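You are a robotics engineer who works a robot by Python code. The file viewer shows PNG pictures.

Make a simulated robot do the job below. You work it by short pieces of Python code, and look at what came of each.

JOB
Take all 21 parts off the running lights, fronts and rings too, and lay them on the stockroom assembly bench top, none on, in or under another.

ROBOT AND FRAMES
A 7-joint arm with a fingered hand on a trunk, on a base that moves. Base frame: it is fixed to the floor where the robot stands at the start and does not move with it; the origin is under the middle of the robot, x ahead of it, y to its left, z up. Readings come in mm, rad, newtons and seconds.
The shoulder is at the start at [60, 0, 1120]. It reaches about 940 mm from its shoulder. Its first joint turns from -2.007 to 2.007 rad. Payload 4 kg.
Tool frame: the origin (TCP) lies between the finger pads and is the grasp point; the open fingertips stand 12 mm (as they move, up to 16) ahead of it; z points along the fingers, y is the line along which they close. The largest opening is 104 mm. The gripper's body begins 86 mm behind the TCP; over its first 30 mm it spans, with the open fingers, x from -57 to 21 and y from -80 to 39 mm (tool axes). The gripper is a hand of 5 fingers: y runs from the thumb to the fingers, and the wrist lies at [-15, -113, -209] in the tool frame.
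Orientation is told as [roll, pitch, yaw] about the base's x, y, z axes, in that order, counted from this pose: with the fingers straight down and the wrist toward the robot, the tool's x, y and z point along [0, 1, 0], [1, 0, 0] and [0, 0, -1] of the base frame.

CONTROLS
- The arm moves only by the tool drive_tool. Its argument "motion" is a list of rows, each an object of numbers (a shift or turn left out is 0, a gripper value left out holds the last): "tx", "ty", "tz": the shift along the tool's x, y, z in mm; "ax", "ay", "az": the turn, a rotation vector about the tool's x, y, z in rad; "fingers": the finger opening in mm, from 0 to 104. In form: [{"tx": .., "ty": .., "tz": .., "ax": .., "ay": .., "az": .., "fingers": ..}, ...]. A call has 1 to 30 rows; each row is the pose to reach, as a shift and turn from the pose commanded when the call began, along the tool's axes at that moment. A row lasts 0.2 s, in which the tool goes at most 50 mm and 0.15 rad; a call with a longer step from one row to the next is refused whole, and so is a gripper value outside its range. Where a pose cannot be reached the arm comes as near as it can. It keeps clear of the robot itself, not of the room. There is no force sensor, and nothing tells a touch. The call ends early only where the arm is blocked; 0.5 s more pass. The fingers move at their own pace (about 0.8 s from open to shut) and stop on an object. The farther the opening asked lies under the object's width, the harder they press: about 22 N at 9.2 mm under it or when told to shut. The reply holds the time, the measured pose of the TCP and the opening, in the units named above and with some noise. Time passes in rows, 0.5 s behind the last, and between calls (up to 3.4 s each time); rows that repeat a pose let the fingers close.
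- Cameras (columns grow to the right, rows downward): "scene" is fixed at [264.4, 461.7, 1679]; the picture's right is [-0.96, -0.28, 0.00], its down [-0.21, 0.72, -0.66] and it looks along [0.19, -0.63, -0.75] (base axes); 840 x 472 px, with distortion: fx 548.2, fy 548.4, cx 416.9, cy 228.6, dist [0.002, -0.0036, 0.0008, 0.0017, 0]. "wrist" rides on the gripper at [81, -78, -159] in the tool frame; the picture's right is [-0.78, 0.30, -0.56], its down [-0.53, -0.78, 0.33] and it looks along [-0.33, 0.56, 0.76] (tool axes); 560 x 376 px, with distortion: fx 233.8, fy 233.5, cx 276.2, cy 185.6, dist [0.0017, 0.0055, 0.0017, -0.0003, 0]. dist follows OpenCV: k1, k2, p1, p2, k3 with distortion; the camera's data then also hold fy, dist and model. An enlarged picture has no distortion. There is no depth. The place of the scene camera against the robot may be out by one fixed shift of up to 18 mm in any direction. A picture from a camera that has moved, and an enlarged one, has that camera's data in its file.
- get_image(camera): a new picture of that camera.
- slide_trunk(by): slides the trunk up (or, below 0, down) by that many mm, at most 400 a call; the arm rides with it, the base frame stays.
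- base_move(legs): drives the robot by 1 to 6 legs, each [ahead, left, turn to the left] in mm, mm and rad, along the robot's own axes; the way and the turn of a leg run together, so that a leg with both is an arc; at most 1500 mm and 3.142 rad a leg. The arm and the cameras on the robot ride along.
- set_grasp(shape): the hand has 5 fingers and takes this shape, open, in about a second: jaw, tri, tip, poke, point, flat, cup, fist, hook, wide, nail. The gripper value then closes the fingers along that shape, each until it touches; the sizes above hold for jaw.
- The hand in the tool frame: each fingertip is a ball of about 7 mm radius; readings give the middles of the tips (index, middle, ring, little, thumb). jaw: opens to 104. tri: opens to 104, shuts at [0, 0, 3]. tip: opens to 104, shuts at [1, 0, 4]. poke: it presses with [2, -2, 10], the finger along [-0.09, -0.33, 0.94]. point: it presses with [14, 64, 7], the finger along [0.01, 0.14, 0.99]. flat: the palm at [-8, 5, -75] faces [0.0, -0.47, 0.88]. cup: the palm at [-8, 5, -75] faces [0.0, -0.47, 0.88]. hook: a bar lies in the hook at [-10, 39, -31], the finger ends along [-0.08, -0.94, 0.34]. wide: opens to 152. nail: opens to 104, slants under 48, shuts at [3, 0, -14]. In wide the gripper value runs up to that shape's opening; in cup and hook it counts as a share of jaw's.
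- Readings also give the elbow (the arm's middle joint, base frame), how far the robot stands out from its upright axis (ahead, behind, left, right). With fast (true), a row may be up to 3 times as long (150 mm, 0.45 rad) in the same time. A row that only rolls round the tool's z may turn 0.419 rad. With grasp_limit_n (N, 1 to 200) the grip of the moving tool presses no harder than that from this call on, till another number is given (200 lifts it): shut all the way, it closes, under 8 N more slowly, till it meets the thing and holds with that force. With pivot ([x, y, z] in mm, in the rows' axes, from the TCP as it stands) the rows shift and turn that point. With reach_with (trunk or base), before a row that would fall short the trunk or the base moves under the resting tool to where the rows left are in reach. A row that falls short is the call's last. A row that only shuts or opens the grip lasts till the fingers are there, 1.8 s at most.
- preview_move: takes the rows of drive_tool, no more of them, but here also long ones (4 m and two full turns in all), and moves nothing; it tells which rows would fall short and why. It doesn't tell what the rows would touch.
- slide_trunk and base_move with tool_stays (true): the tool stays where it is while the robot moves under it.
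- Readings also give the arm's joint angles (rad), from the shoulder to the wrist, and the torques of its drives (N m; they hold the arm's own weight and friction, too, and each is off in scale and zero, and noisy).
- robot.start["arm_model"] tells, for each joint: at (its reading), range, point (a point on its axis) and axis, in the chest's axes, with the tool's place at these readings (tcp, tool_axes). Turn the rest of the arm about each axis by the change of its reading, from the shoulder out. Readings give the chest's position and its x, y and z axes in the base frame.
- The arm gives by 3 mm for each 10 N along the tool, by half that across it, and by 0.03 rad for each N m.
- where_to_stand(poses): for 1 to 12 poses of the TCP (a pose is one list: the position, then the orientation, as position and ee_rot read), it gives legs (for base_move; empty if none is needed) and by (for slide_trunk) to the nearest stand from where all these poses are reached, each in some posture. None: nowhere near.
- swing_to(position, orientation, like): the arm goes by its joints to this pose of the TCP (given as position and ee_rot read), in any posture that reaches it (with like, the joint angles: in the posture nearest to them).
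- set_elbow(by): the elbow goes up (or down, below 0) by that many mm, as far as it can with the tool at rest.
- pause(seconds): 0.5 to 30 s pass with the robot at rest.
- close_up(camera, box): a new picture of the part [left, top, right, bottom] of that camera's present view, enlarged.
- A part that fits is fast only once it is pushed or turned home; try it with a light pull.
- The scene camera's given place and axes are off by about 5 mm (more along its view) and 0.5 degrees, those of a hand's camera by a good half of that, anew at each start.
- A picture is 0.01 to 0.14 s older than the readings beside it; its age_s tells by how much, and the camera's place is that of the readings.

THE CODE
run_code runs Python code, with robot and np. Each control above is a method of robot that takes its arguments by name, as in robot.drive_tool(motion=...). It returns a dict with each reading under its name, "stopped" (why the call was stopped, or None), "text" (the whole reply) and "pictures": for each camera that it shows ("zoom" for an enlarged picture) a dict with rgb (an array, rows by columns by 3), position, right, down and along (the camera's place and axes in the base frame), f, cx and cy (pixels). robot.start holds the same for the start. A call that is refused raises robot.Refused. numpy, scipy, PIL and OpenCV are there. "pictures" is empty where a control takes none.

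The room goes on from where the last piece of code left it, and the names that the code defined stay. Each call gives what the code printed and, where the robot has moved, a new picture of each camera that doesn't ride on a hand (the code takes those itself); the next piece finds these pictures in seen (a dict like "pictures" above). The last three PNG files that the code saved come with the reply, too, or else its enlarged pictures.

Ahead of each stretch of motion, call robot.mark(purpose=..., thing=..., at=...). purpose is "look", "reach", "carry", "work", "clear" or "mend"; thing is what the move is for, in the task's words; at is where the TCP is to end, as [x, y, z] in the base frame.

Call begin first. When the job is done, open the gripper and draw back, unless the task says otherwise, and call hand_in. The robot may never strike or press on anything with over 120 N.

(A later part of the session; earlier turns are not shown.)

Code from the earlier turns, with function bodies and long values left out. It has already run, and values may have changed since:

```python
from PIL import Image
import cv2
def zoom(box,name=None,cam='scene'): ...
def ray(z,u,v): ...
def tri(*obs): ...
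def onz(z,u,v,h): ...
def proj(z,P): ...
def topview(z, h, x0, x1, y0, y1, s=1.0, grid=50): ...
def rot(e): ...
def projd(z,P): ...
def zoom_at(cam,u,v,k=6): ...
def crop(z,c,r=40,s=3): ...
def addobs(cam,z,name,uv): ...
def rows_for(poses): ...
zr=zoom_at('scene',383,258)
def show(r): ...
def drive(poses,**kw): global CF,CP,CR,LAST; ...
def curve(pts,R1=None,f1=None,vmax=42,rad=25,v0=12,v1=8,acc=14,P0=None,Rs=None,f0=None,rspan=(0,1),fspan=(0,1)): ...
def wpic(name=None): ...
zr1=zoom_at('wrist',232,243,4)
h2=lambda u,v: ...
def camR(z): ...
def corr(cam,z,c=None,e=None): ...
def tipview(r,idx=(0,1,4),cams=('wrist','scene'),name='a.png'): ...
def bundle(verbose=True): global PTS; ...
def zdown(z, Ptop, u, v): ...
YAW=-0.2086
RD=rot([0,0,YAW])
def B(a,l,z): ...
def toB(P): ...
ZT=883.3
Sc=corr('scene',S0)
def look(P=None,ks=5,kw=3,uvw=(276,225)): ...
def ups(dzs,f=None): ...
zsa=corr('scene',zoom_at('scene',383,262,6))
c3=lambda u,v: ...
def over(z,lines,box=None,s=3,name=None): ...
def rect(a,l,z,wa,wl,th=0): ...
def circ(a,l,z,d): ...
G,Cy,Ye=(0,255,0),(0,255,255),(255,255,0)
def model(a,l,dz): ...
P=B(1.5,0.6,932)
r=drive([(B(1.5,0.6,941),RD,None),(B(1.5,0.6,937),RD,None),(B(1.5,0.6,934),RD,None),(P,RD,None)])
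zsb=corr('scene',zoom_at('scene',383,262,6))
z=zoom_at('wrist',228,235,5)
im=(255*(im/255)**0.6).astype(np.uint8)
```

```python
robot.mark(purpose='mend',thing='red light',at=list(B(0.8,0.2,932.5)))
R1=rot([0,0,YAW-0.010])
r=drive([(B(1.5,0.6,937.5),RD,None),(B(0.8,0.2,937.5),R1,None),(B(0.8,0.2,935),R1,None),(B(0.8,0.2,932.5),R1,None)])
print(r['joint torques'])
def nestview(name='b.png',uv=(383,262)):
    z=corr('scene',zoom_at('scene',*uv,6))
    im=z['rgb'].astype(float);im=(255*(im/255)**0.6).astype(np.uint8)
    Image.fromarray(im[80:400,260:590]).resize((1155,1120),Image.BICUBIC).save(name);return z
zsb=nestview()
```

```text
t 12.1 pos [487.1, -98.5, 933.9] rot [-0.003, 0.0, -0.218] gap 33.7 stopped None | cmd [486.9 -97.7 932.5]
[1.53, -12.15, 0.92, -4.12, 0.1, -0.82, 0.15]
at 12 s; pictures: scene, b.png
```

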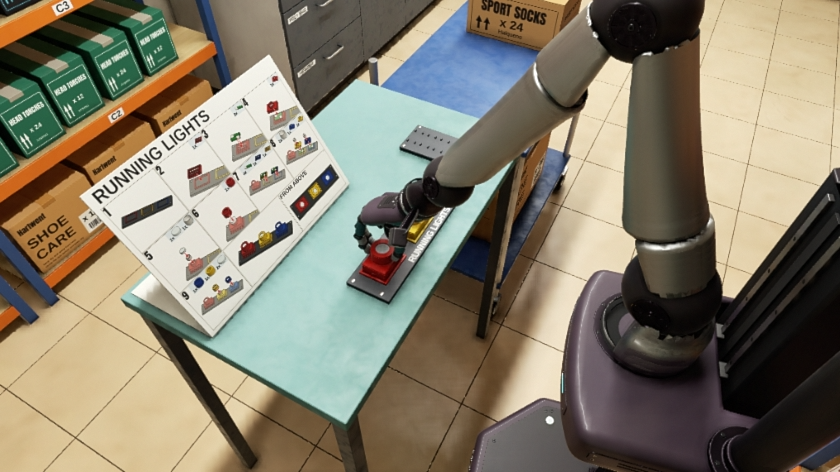

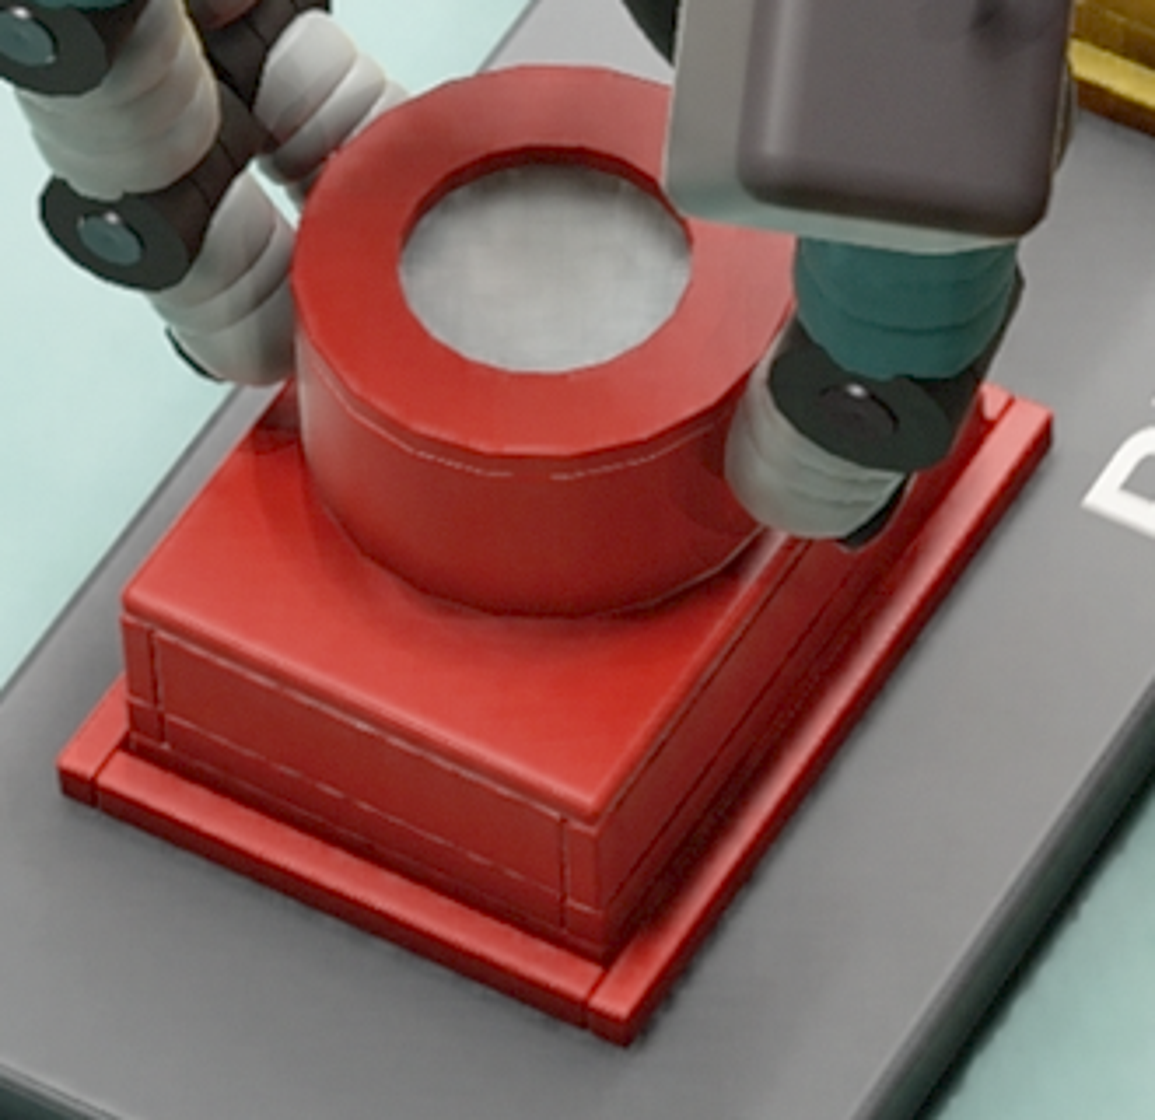

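```python
robot.mark(purpose='work',thing='red ring',at=list(B(0.8,0.2,931.5)))
P=B(0.8,0.2,931.5)
r=drive([(P,R1,None)]+[(P,rot([0,0,YAW+d]),None) for d in (0.04,0.09,0.14,0.2)])
print(r['joint torques'],r['fingertips'],r['joint angles'])
zsb=nestview()
z=zoom_at('wrist',276,225,3);Image.fromarray(z['rgb']).resize((1120,750),Image.BICUBIC).save('a.png')
```

```text
t 13.7 pos [486.7, -97.8, 932.0] rot [0.0, -0.002, -0.009] gap 34.6 stopped None | cmd [486.9 -97.7 931.5]
[1.34, -11.63, 2.14, -3.73, 0.08, -0.45, 0.05] [[8.3, 23.9, 3.8], [-7.7, 23.9, 4.1], [-24.5, -5.0, -65.6], [-37.0, -5.0, -69.6], [1.1, -26.7, 3.3]] [0.817, 0.489, 0.539, 2.154, 0.141, -0.051, -0.541]
at 14 s; pictures: scene, b.png, a.png
```

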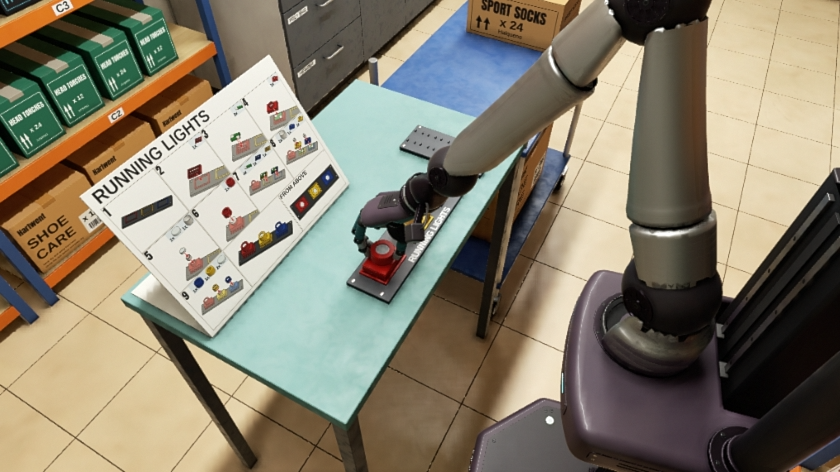

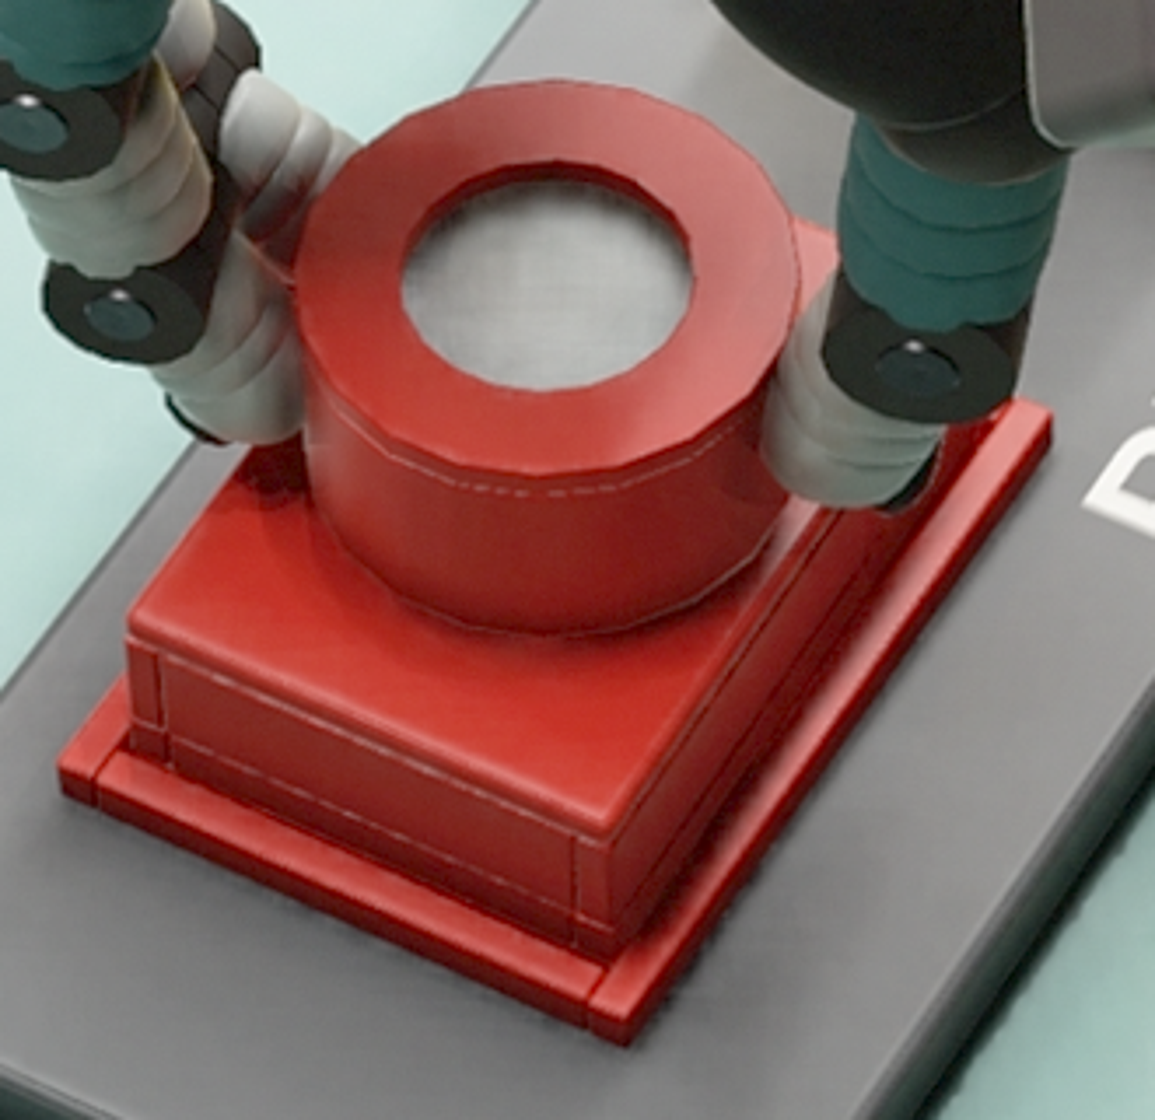

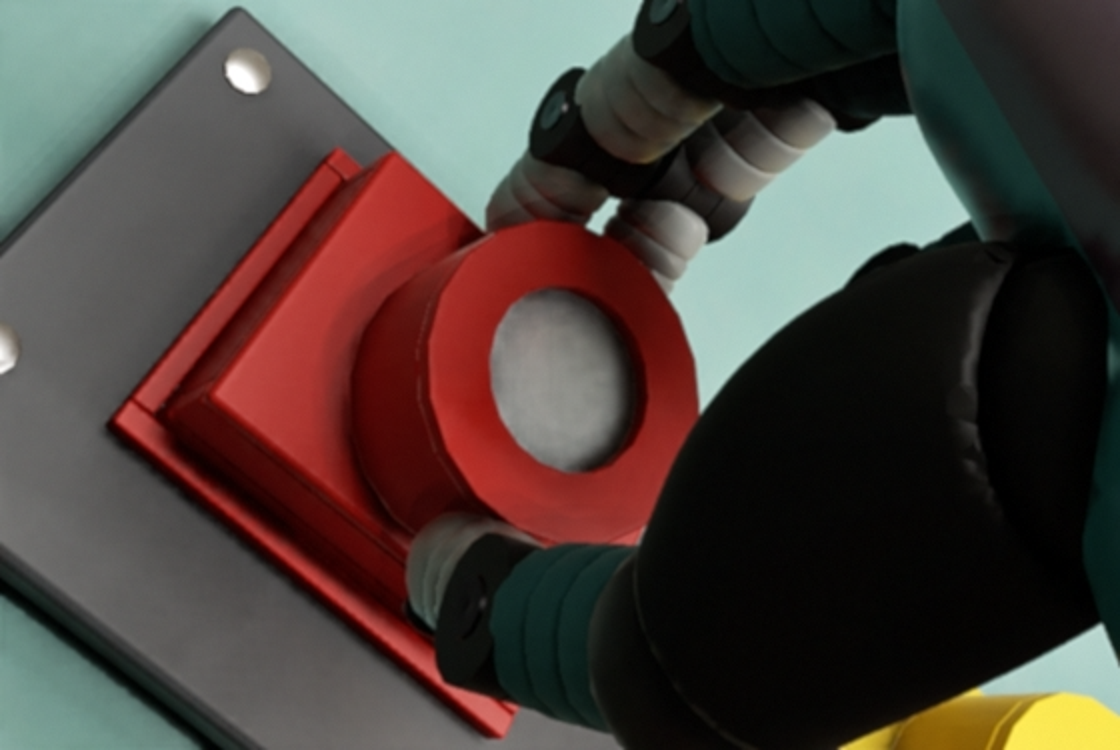

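```python
print(robot.preview_move(motion=rows_for([(P,rot([0,0,YAW+d]),None) for d in (0.5,0.8,1.1,1.4,1.7,2.0)]))['text'])
r=drive([(P,rot([0,0,YAW+d]),None) for d in (0.3,0.42,0.55,0.68,0.8)])
print(r['joint torques'],r['fingertips'],r['joint angles'])
zsb=nestview()
z=zoom_at('wrist',276,225,3);Image.fromarray(z['rgb']).resize((1120,750),Image.BICUBIC).save('a.png')
```

```text
every row is in reach
fingertips at the last pose, as now bent (base frame): [[473.0, -76.0, 928.0], [490.0, -72.0, 928.0], [512.0, -97.0, 997.0], [524.0, -94.0, 1002.0], [492.0, -123.0, 929.0]]
t 15.9 pos [486.7, -97.6, 931.7] rot [0.003, -0.004, 0.588] gap 34.5 stopped None | cmd [486.9 -97.7 931.5]
[0.23, -13.11, 4.7, -2.02, 0.51, -0.19, 0.18] [[7.3, 23.9, 3.2], [-7.7, 23.9, 4.1], [-24.5, -5.0, -65.6], [-37.0, -5.0, -69.6], [-0.9, -26.5, 3.1]] [1.25, 0.792, 0.988, 1.986, -0.185, 0.33, -0.96]
at 16 s; pictures: scene, b.png, a.png
```

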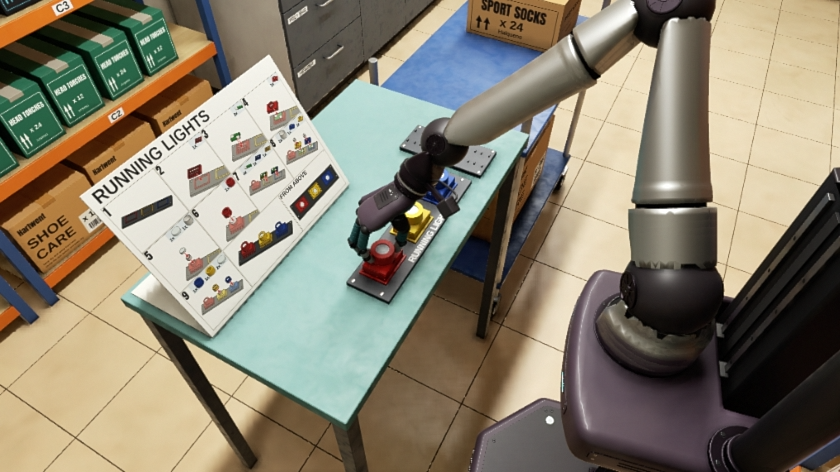

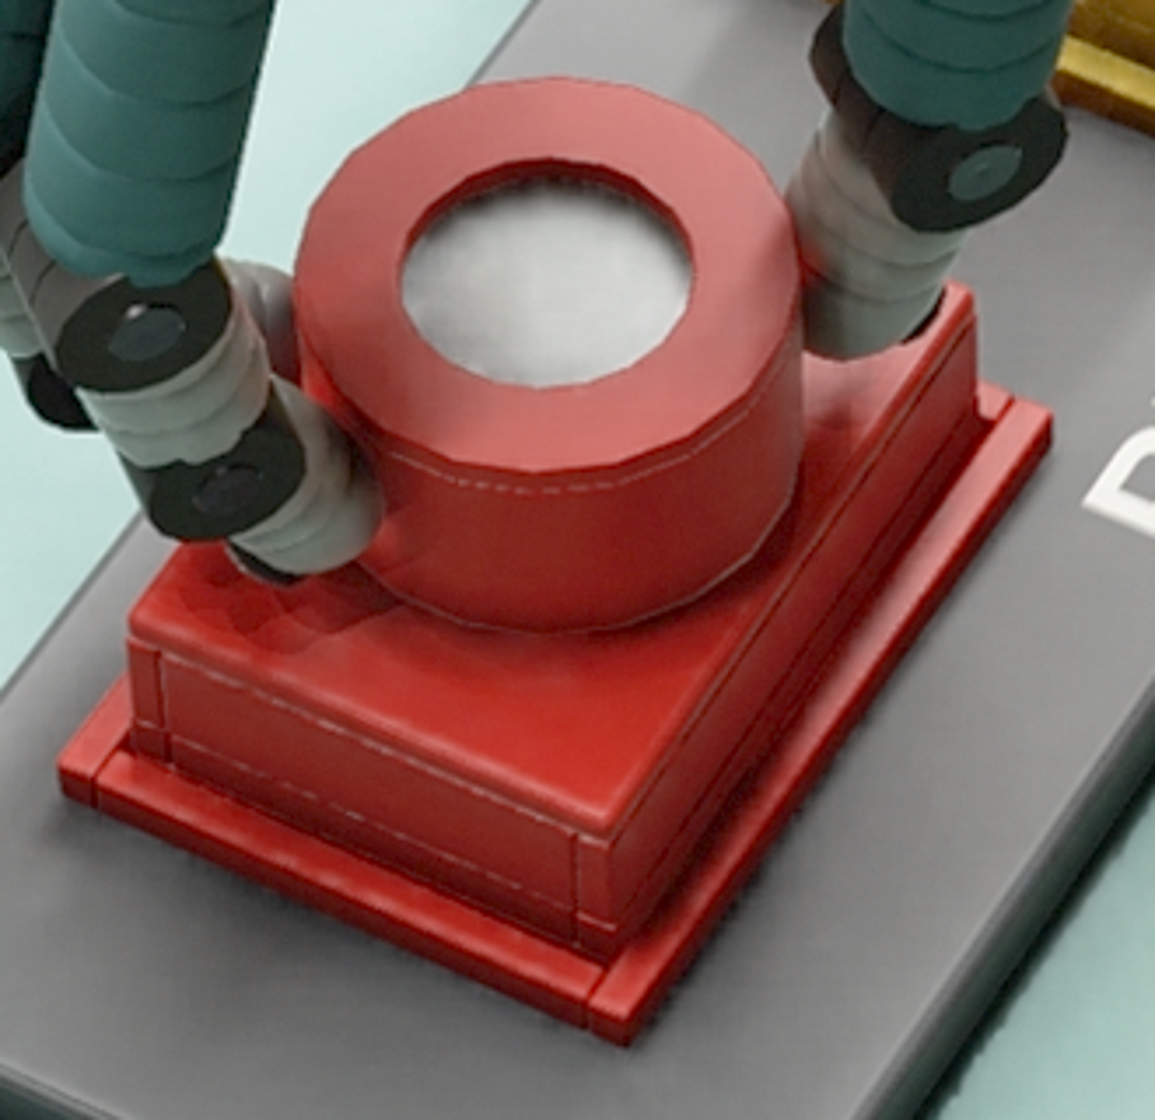

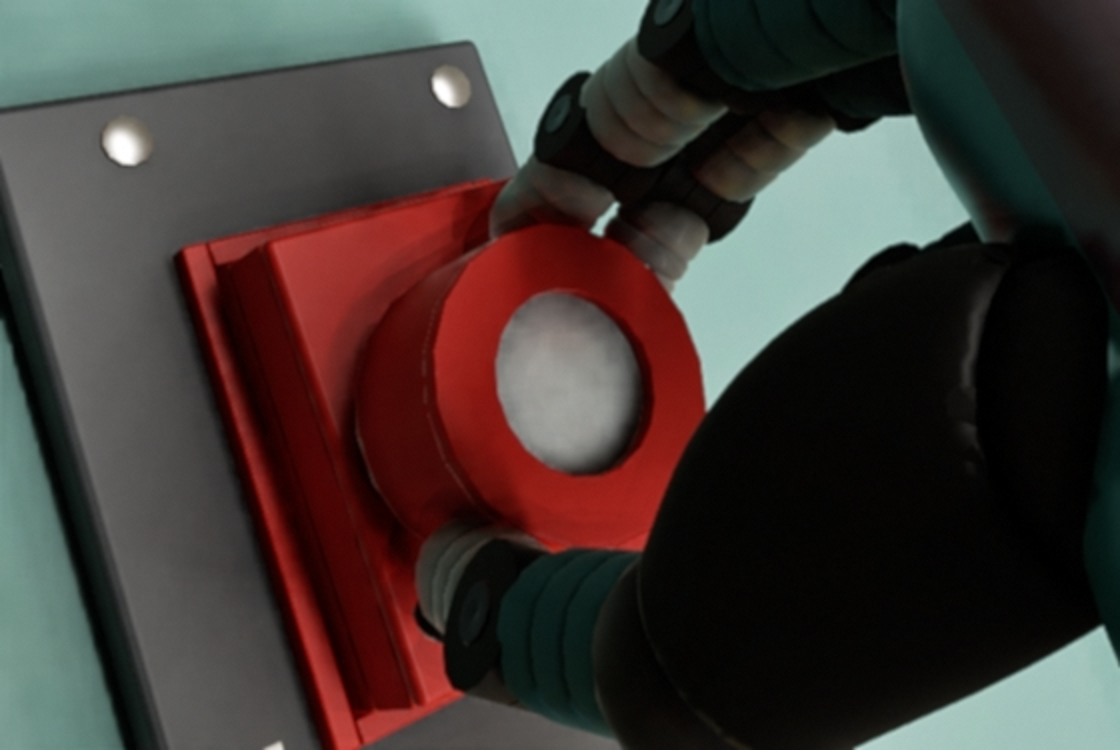

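```python
zprev=zsb
r=drive(ups([1.5,3]))
print(r['joint torques'])
zsb=nestview()
def shift(z0,z1,box):
    g0=cv2.cvtColor(z0['rgb'],cv2.COLOR_RGB2GRAY).astype(np.float32);g1=cv2.cvtColor(z1['rgb'],cv2.COLOR_RGB2GRAY).astype(np.float32)
    f=lambda g:cv2.GaussianBlur(g,(0,0),0.8)-cv2.GaussianBlur(g,(0,0),4)
    g0,g1=f(g0),f(g1);l,t,r_,b=box;m=25
    c=cv2.matchTemplate(g1[t-m:b+m,l-m:r_+m],g0[t:b,l:r_],cv2.TM_CCOEFF_NORMED)
    j,i=np.unravel_index(c.argmax(),c.shape)
    sub=lambda a,b,c_:0.5*(a-c_)/(a-2*b+c_)
    try: return np.array([i-m+sub(c[j,i-1],c[j,i],c[j,i+1]),j-m+sub(c[j-1,i],c[j,i],c[j+1,i]),c.max()])
    except: return np.array([i-m,j-m,c.max()])
RINGBOX=(372,120,462,196);FRONTBOX=(380,285,450,335)
print('ring',shift(zprev,zsb,RINGBOX),'front',shift(zprev,zsb,FRONTBOX),' (2.06 px per mm)')
```

```text
t 17.2 pos [485.9, -96.8, 933.6] rot [0.005, -0.002, 0.587] gap 34.5 stopped None | cmd [486.9 -97.7 934.5]
[1.3, -13.63, 5.62, -2.76, 0.61, -0.32, 0.1]
ring [ 1.  -0.9  1. ] front [-0.3 -0.1  0.9]  (2.06 px per mm)
at 18 s; pictures: scene, b.png
```

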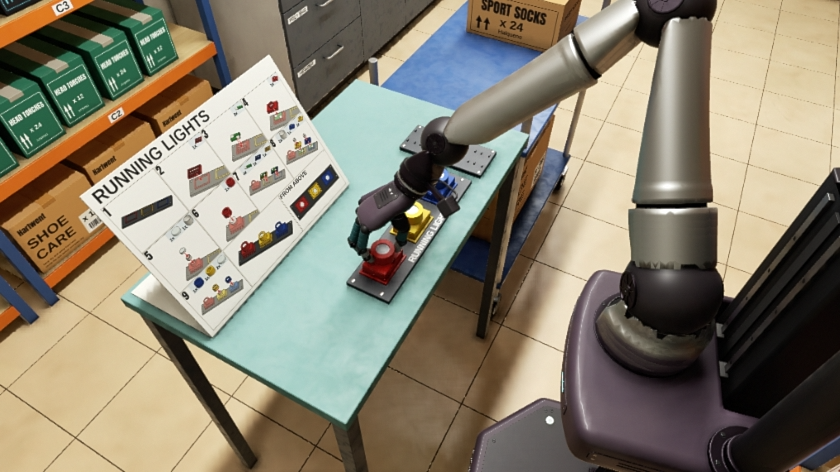

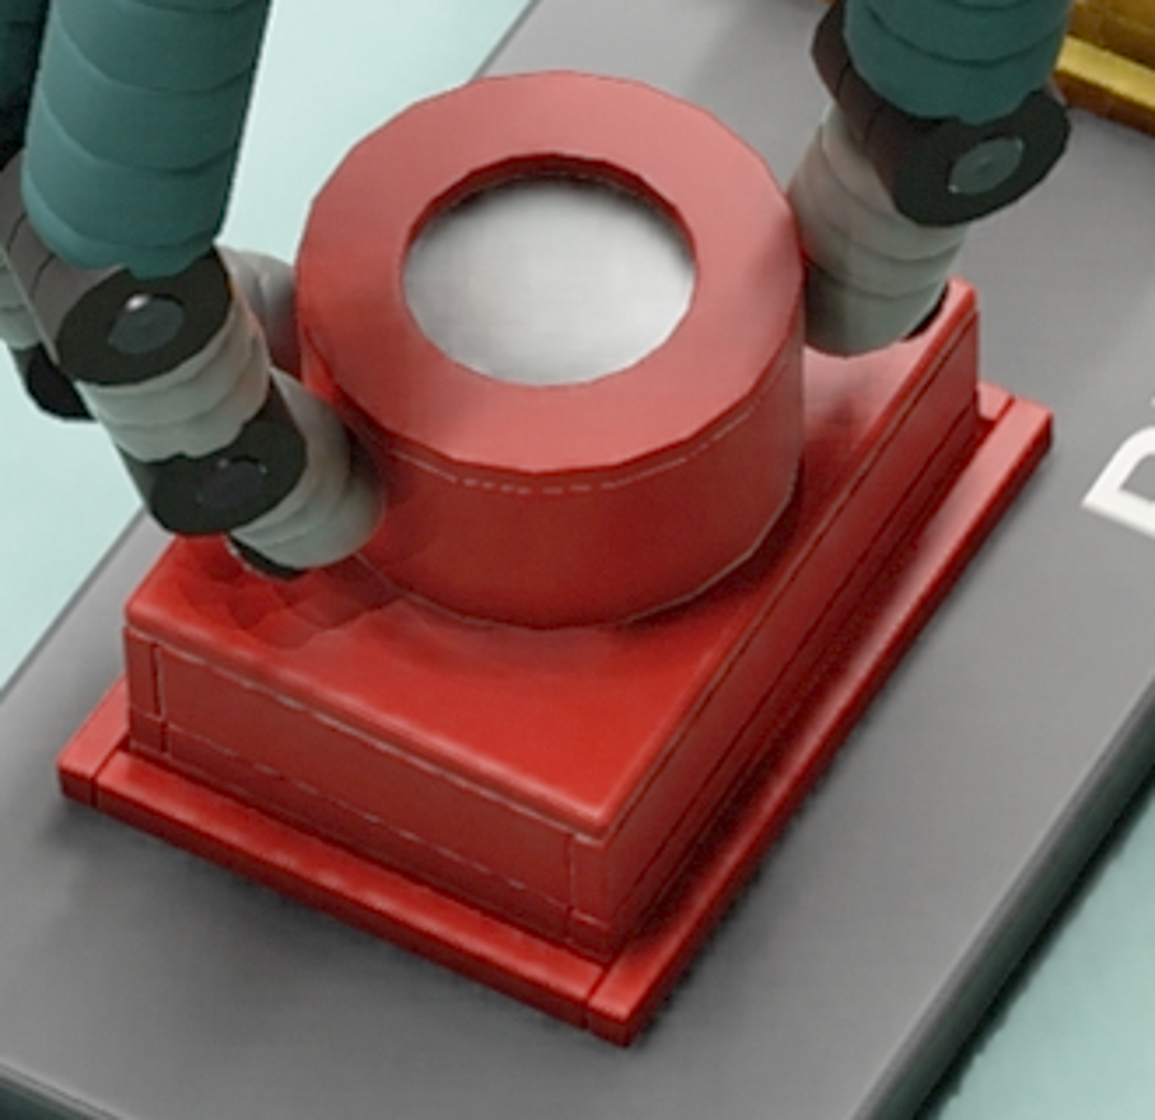

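```python
zprev=zsb
P=B(0.8,0.2,933.5)
r=drive([(P,rot([0,0,YAW+d]),None) for d in (0.9,1.04,1.18,1.32,1.46,1.6,1.7)])
print(r['joint torques'],r['fingertips'],r['joint angles'])
zsb=nestview()
print('ring',shift(zprev,zsb,RINGBOX),'front',shift(zprev,zsb,FRONTBOX))
z=zoom_at('wrist',276,225,3);Image.fromarray(z['rgb']).resize((1120,750),Image.BICUBIC).save('a.png')
```

```text
t 19.5 pos [487.9, -98.7, 933.1] rot [-0.003, 0.003, 1.494] gap 33.1 stopped None | cmd [486.9 -97.7 933.5]
[0.05, -15.77, 6.97, -2.19, 1.23, 0.14, 0.12] [[8.8, 23.1, 3.7], [-8.7, 24.3, 4.3], [-24.5, -5.0, -65.6], [-37.0, -5.0, -69.6], [-0.7, -26.7, 3.3]] [1.178, 1.096, 1.148, 1.625, -0.368, 1.065, -1.576]
ring [25.  10.   0.2] front [ 0.3 -3.   0.5]
at 20 s; pictures: scene, b.png, a.png
```

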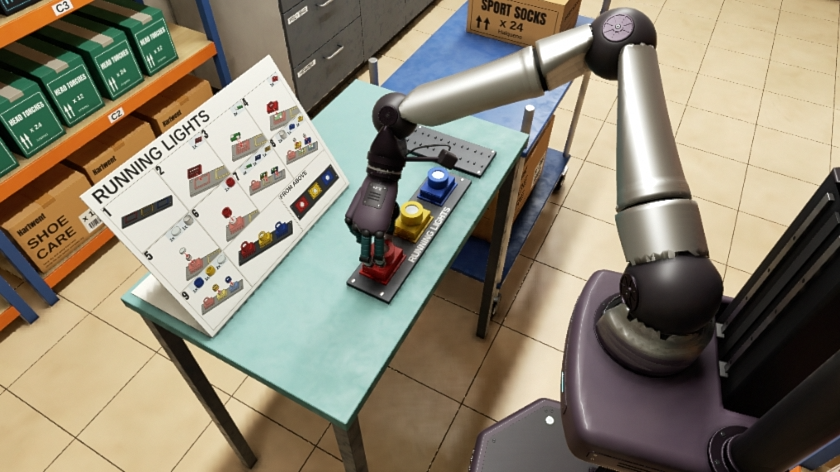

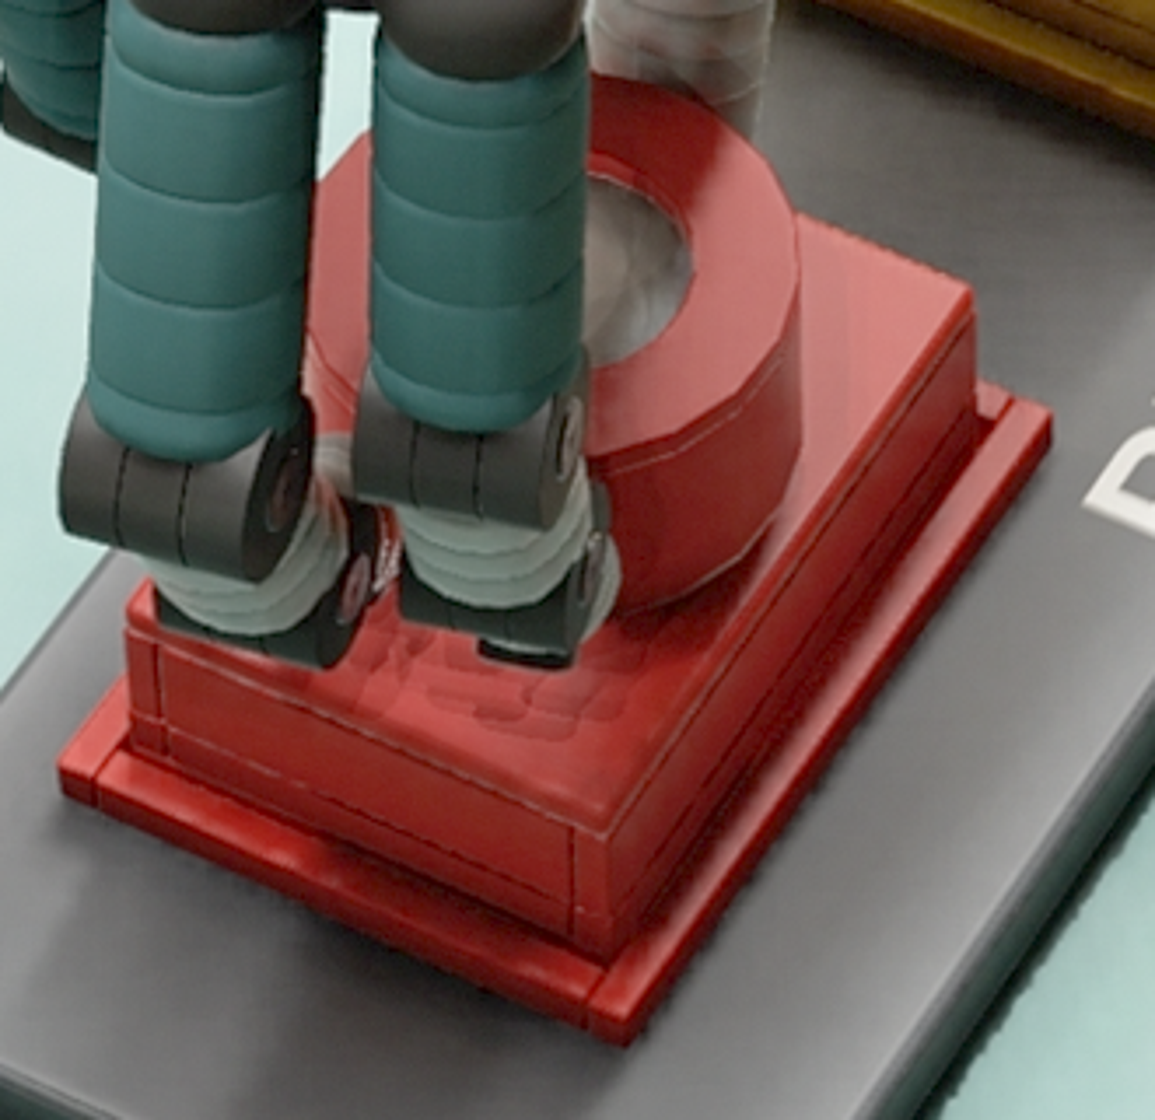

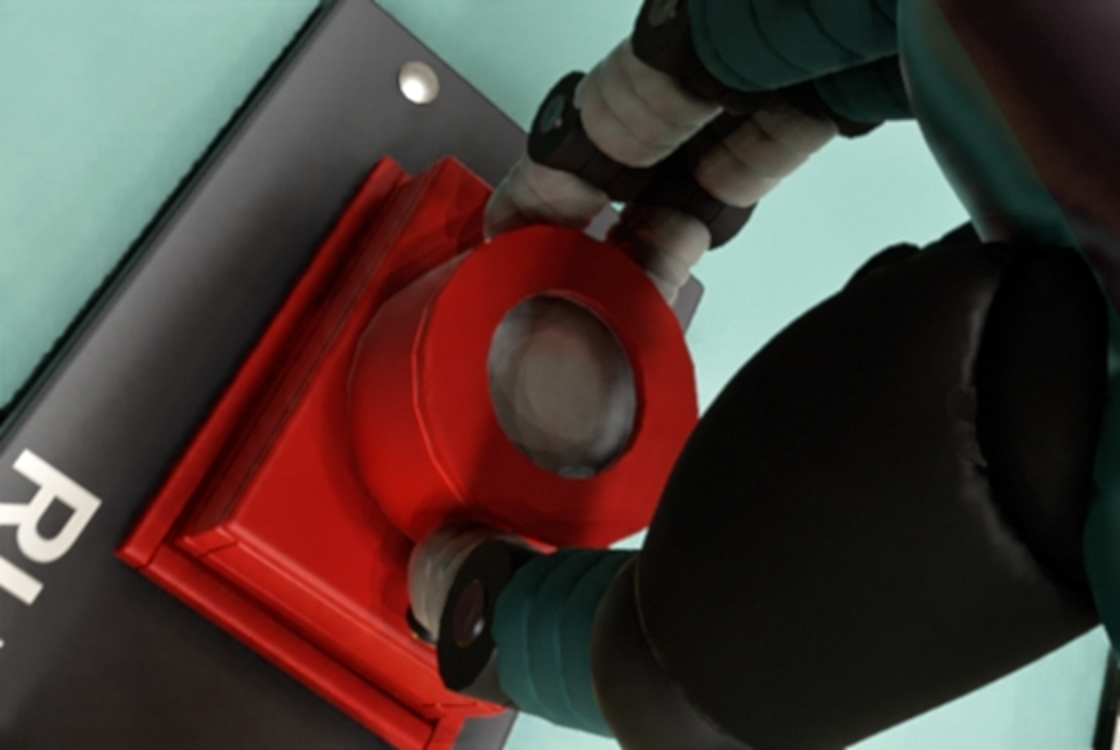

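```python
zprev=zsb
r=drive(ups([1.3,2.6]))
print(r['joint torques'])
zsb=nestview()
np.set_printoptions(precision=2,suppress=True)
print('ring',shift(zprev,zsb,(435,110,492,200)),'front',shift(zprev,zsb,(405,310,450,335)),'front right',shift(zprev,zsb,(515,150,545,182)))
```

```text
t 20.6 pos [487.6, -97.7, 936.0] rot [-0.001, 0.003, 1.492] gap 33.5 stopped None | cmd [486.9 -97.7 936.1]
[0.94, -16.73, 7.55, -2.29, 1.3, 0.25, 0.07]
ring [-0.91 -3.55  0.9 ] front [-2.06 -2.77  0.66] front right [ 0.9  -2.93  0.99]
at 21 s; pictures: scene, b.png
```

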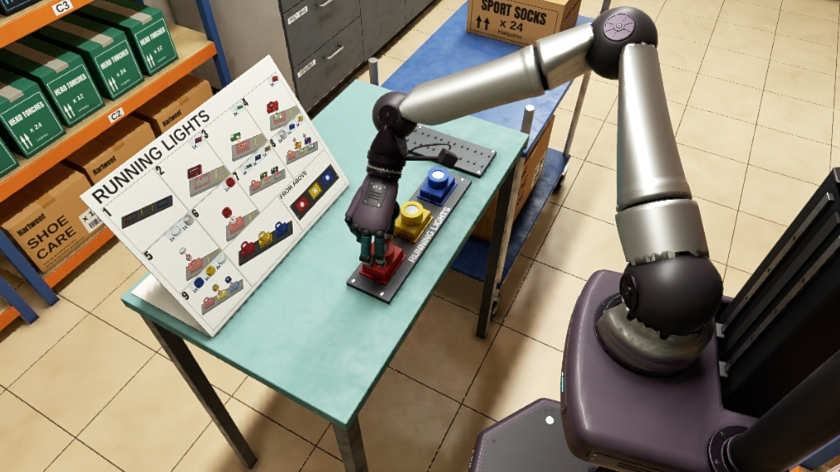

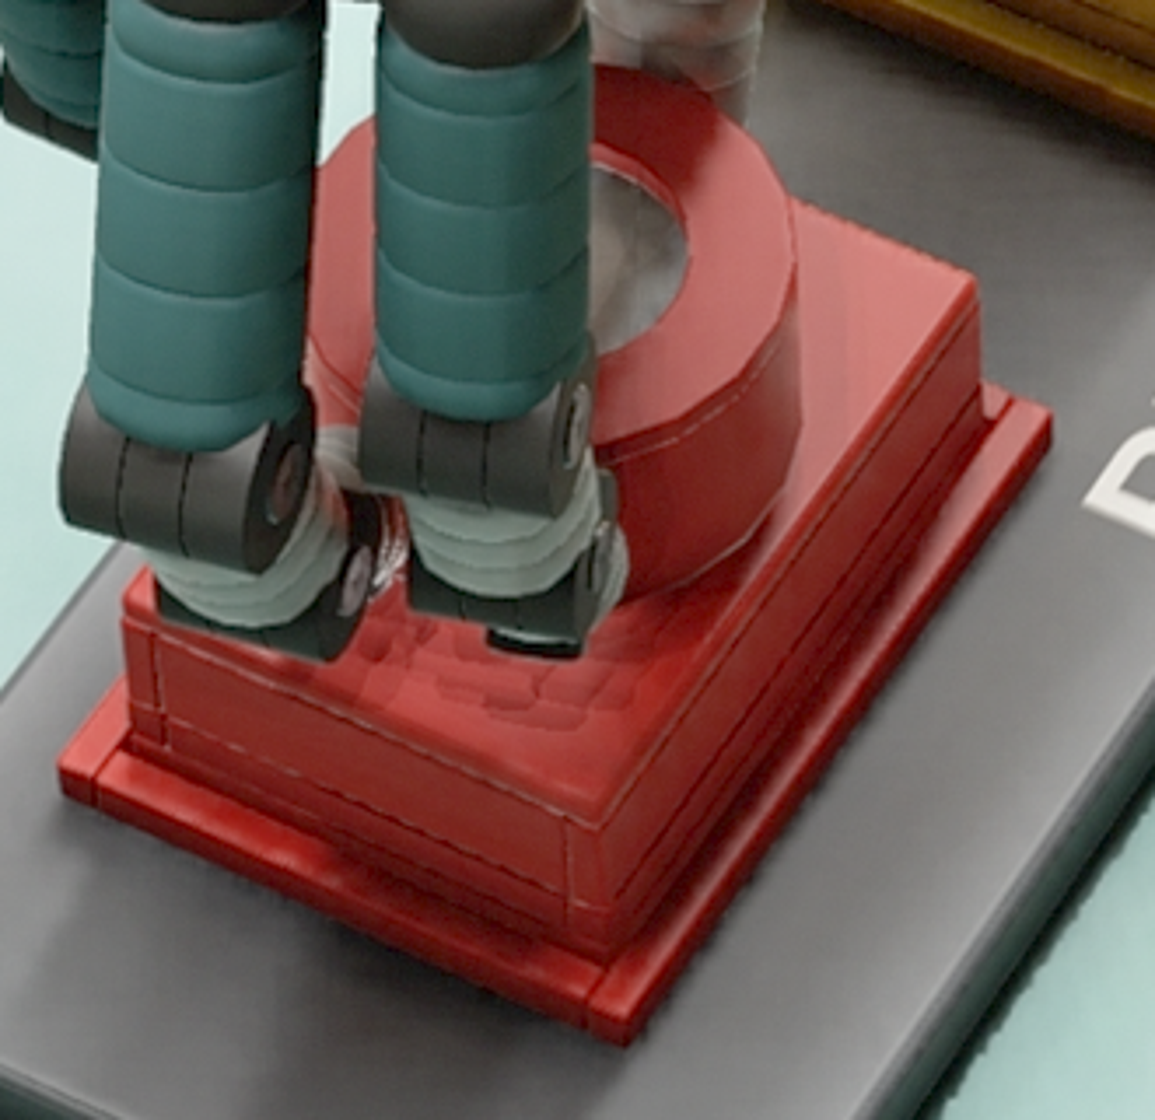

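```python
def gam(z,g=0.6):
    z=dict(z);z['rgb']=(255*(z['rgb']/255.)**g).astype(np.uint8);return z
zwq=corr('wrist',zoom_at('wrist',262,232,3.6));zsq=zsb
def model2(a,l,dz,zr_=940.5,zb=917.8,zf=915.3,th=0): return [(rect(a,l,zf+dz,47.5,65,th),G),(circ(a,l,zr_+dz,42.4),G),(circ(a,l,zr_+dz,24.8),G),(circ(a,l,zb+dz,42.4),Ye),(rect(0.6,0,897.5,57,75),Cy)]
over(gam(zwq),model2(0.6,0,2.2),(40,0,480,375),2.7,'a.png')
over(gam(zsq),model2(0.6,0,2.2),(260,80,590,400),3.3,'b.png')
over(gam(corr('scene',zr)),model2(0.6,0,0),(260,104,590,424),3.3,'c.png');
```

```text
at 21 s; pictures: a.png, b.png, c.png
```

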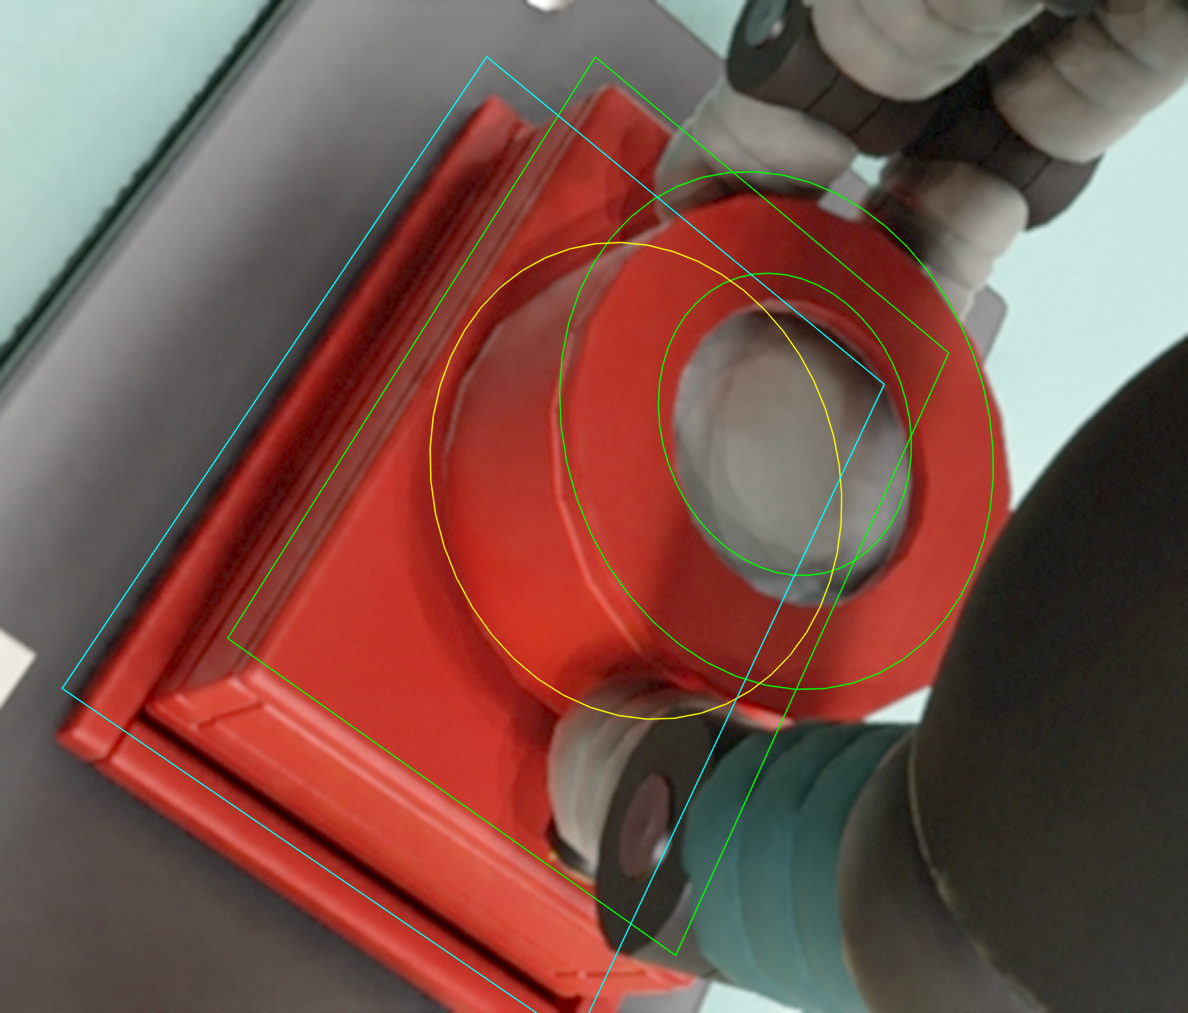

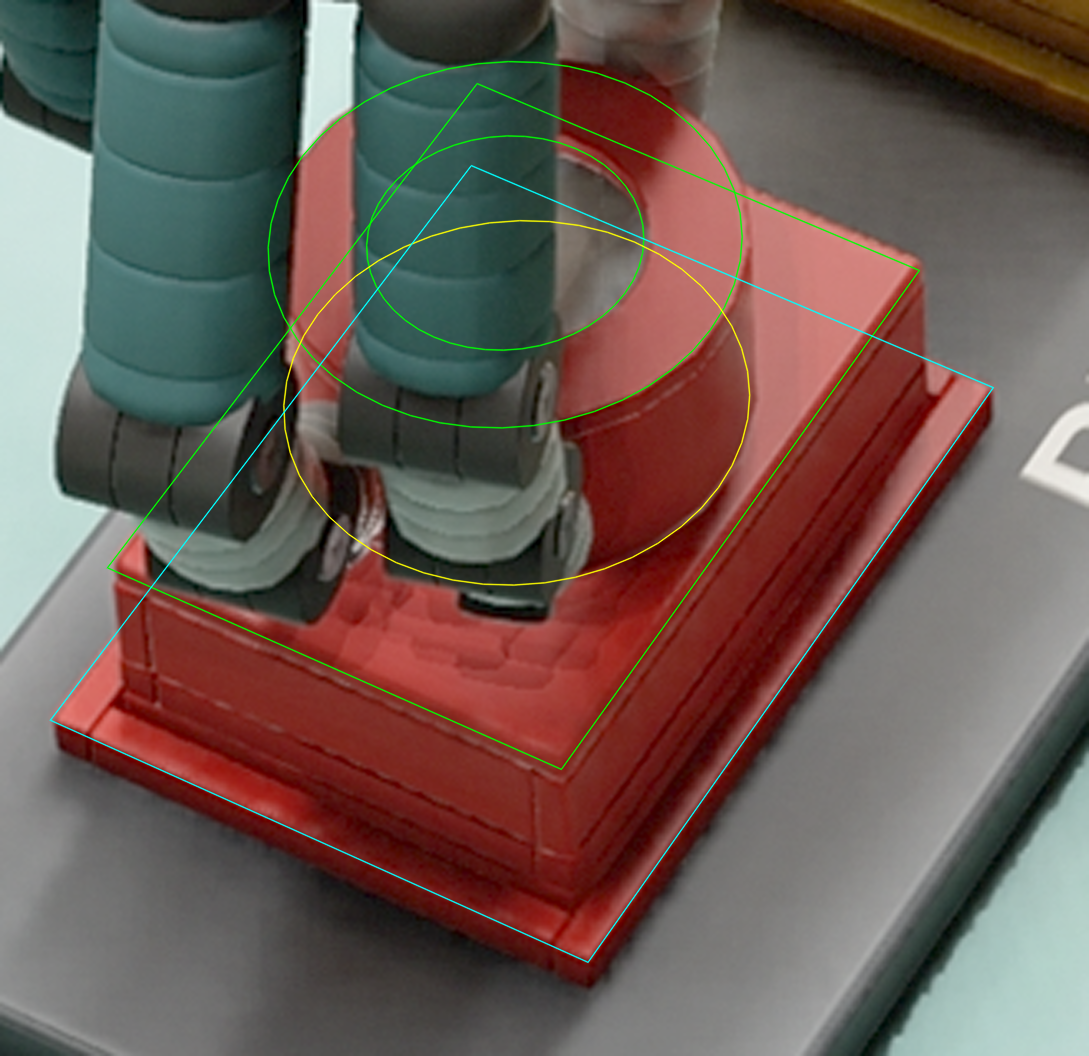

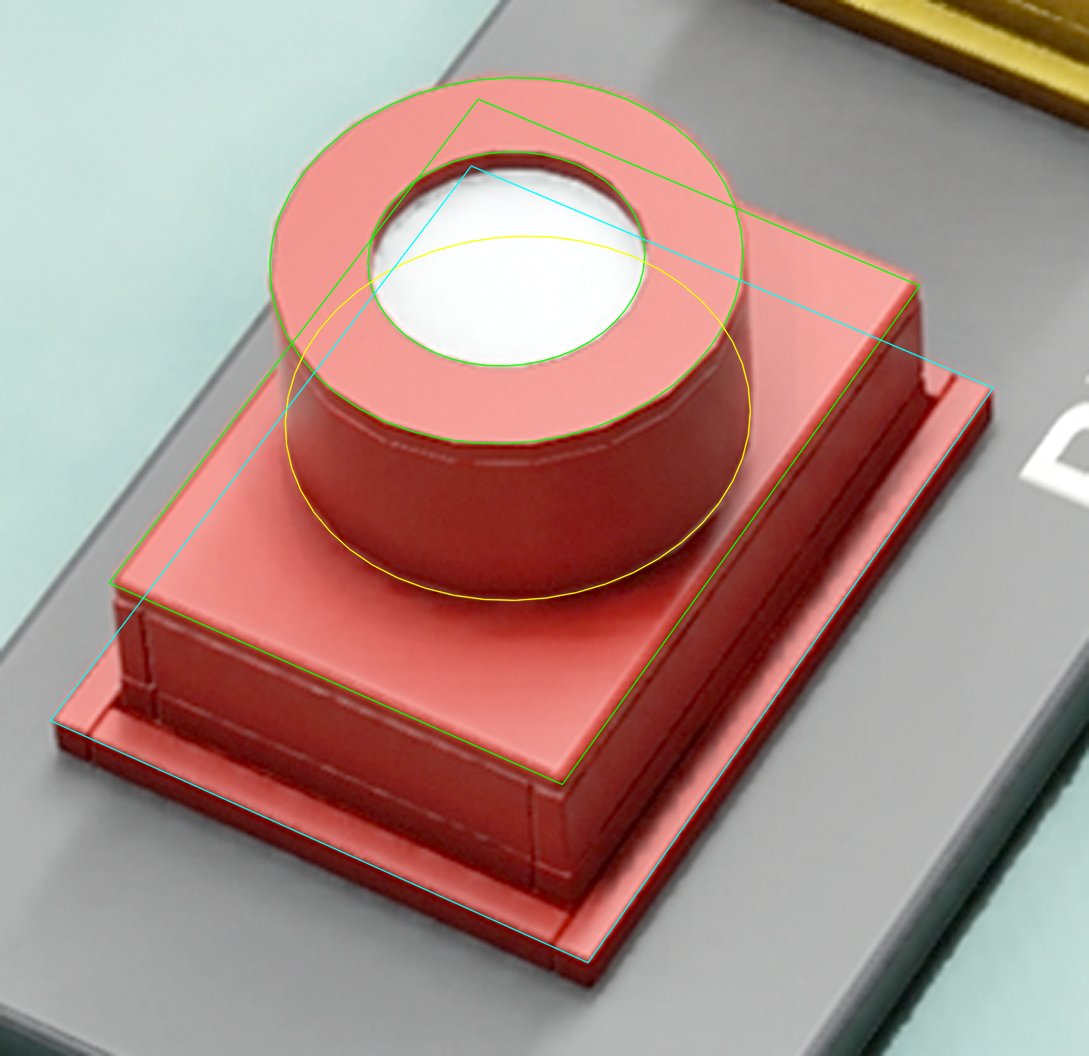

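```python
W2=wpic('a.png')
Z2={};row=[]
for n in ('s1','s2','s3','p1'):
    uv=projd(corr('wrist',W2),PTS[n]);print(n,uv)
    if 0<uv[0]<560 and 0<uv[1]<376:
        z=zoom_at('wrist',*uv);Z2[n]=z
        row.append(crop(z,proj(corr('wrist',z),PTS[n]),70,2))
Image.fromarray(np.hstack(row)).save('b.png')
for n,uv in dict(c2=(345,427),sh1=(211,337)).items(): print(n,projd(corr('wrist',W2),onz(Sc,*uv,ZT)))
```

```text
s1 [250.65 173.51]
s2 [291.01 207.77]
s3 [-3204.45  5028.29]
p1 [-222969.16  274908.53]
c2 [279.65  50.63]
sh1 [386.06 173.91]
at 21 s; pictures: a.png, b.png
```

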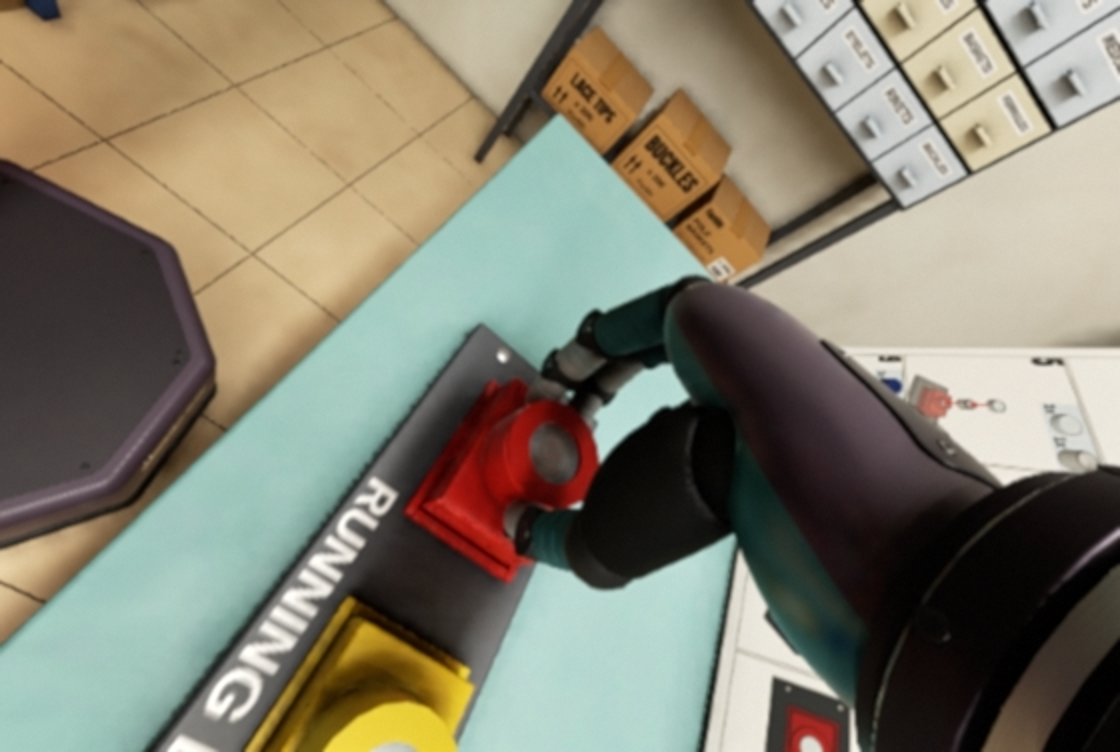

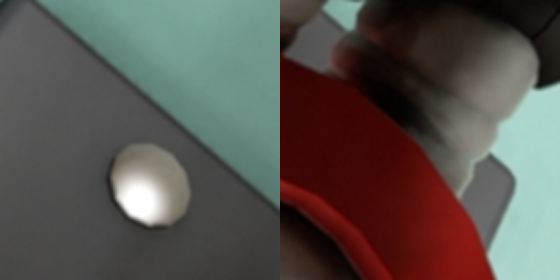

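```python
addobs('wrist',Z2['s1'],'s1',proj(corr('wrist',Z2['s1']),PTS['s1'])+(np.array([150,184.5])-139.5)/2)
zc2w=zoom_at('wrist',280,57);zc2s=zoom_at('scene',345,425)
zk=zoom_at('wrist',215,255);zY=zoom_at('wrist',200,330)
Image.fromarray(np.hstack([crop(zc2w,(280,187),80,3),crop(zc2s,(420,237),80,3)])).save('a.png')
over(gam(zk),[],None,2,'b.png')
zks=zoom_at('scene',400,245);over(gam(zks),[],(300,100,700,400),3,'c.png');
```

```text
at 21 s; pictures: a.png, b.png, c.png
```

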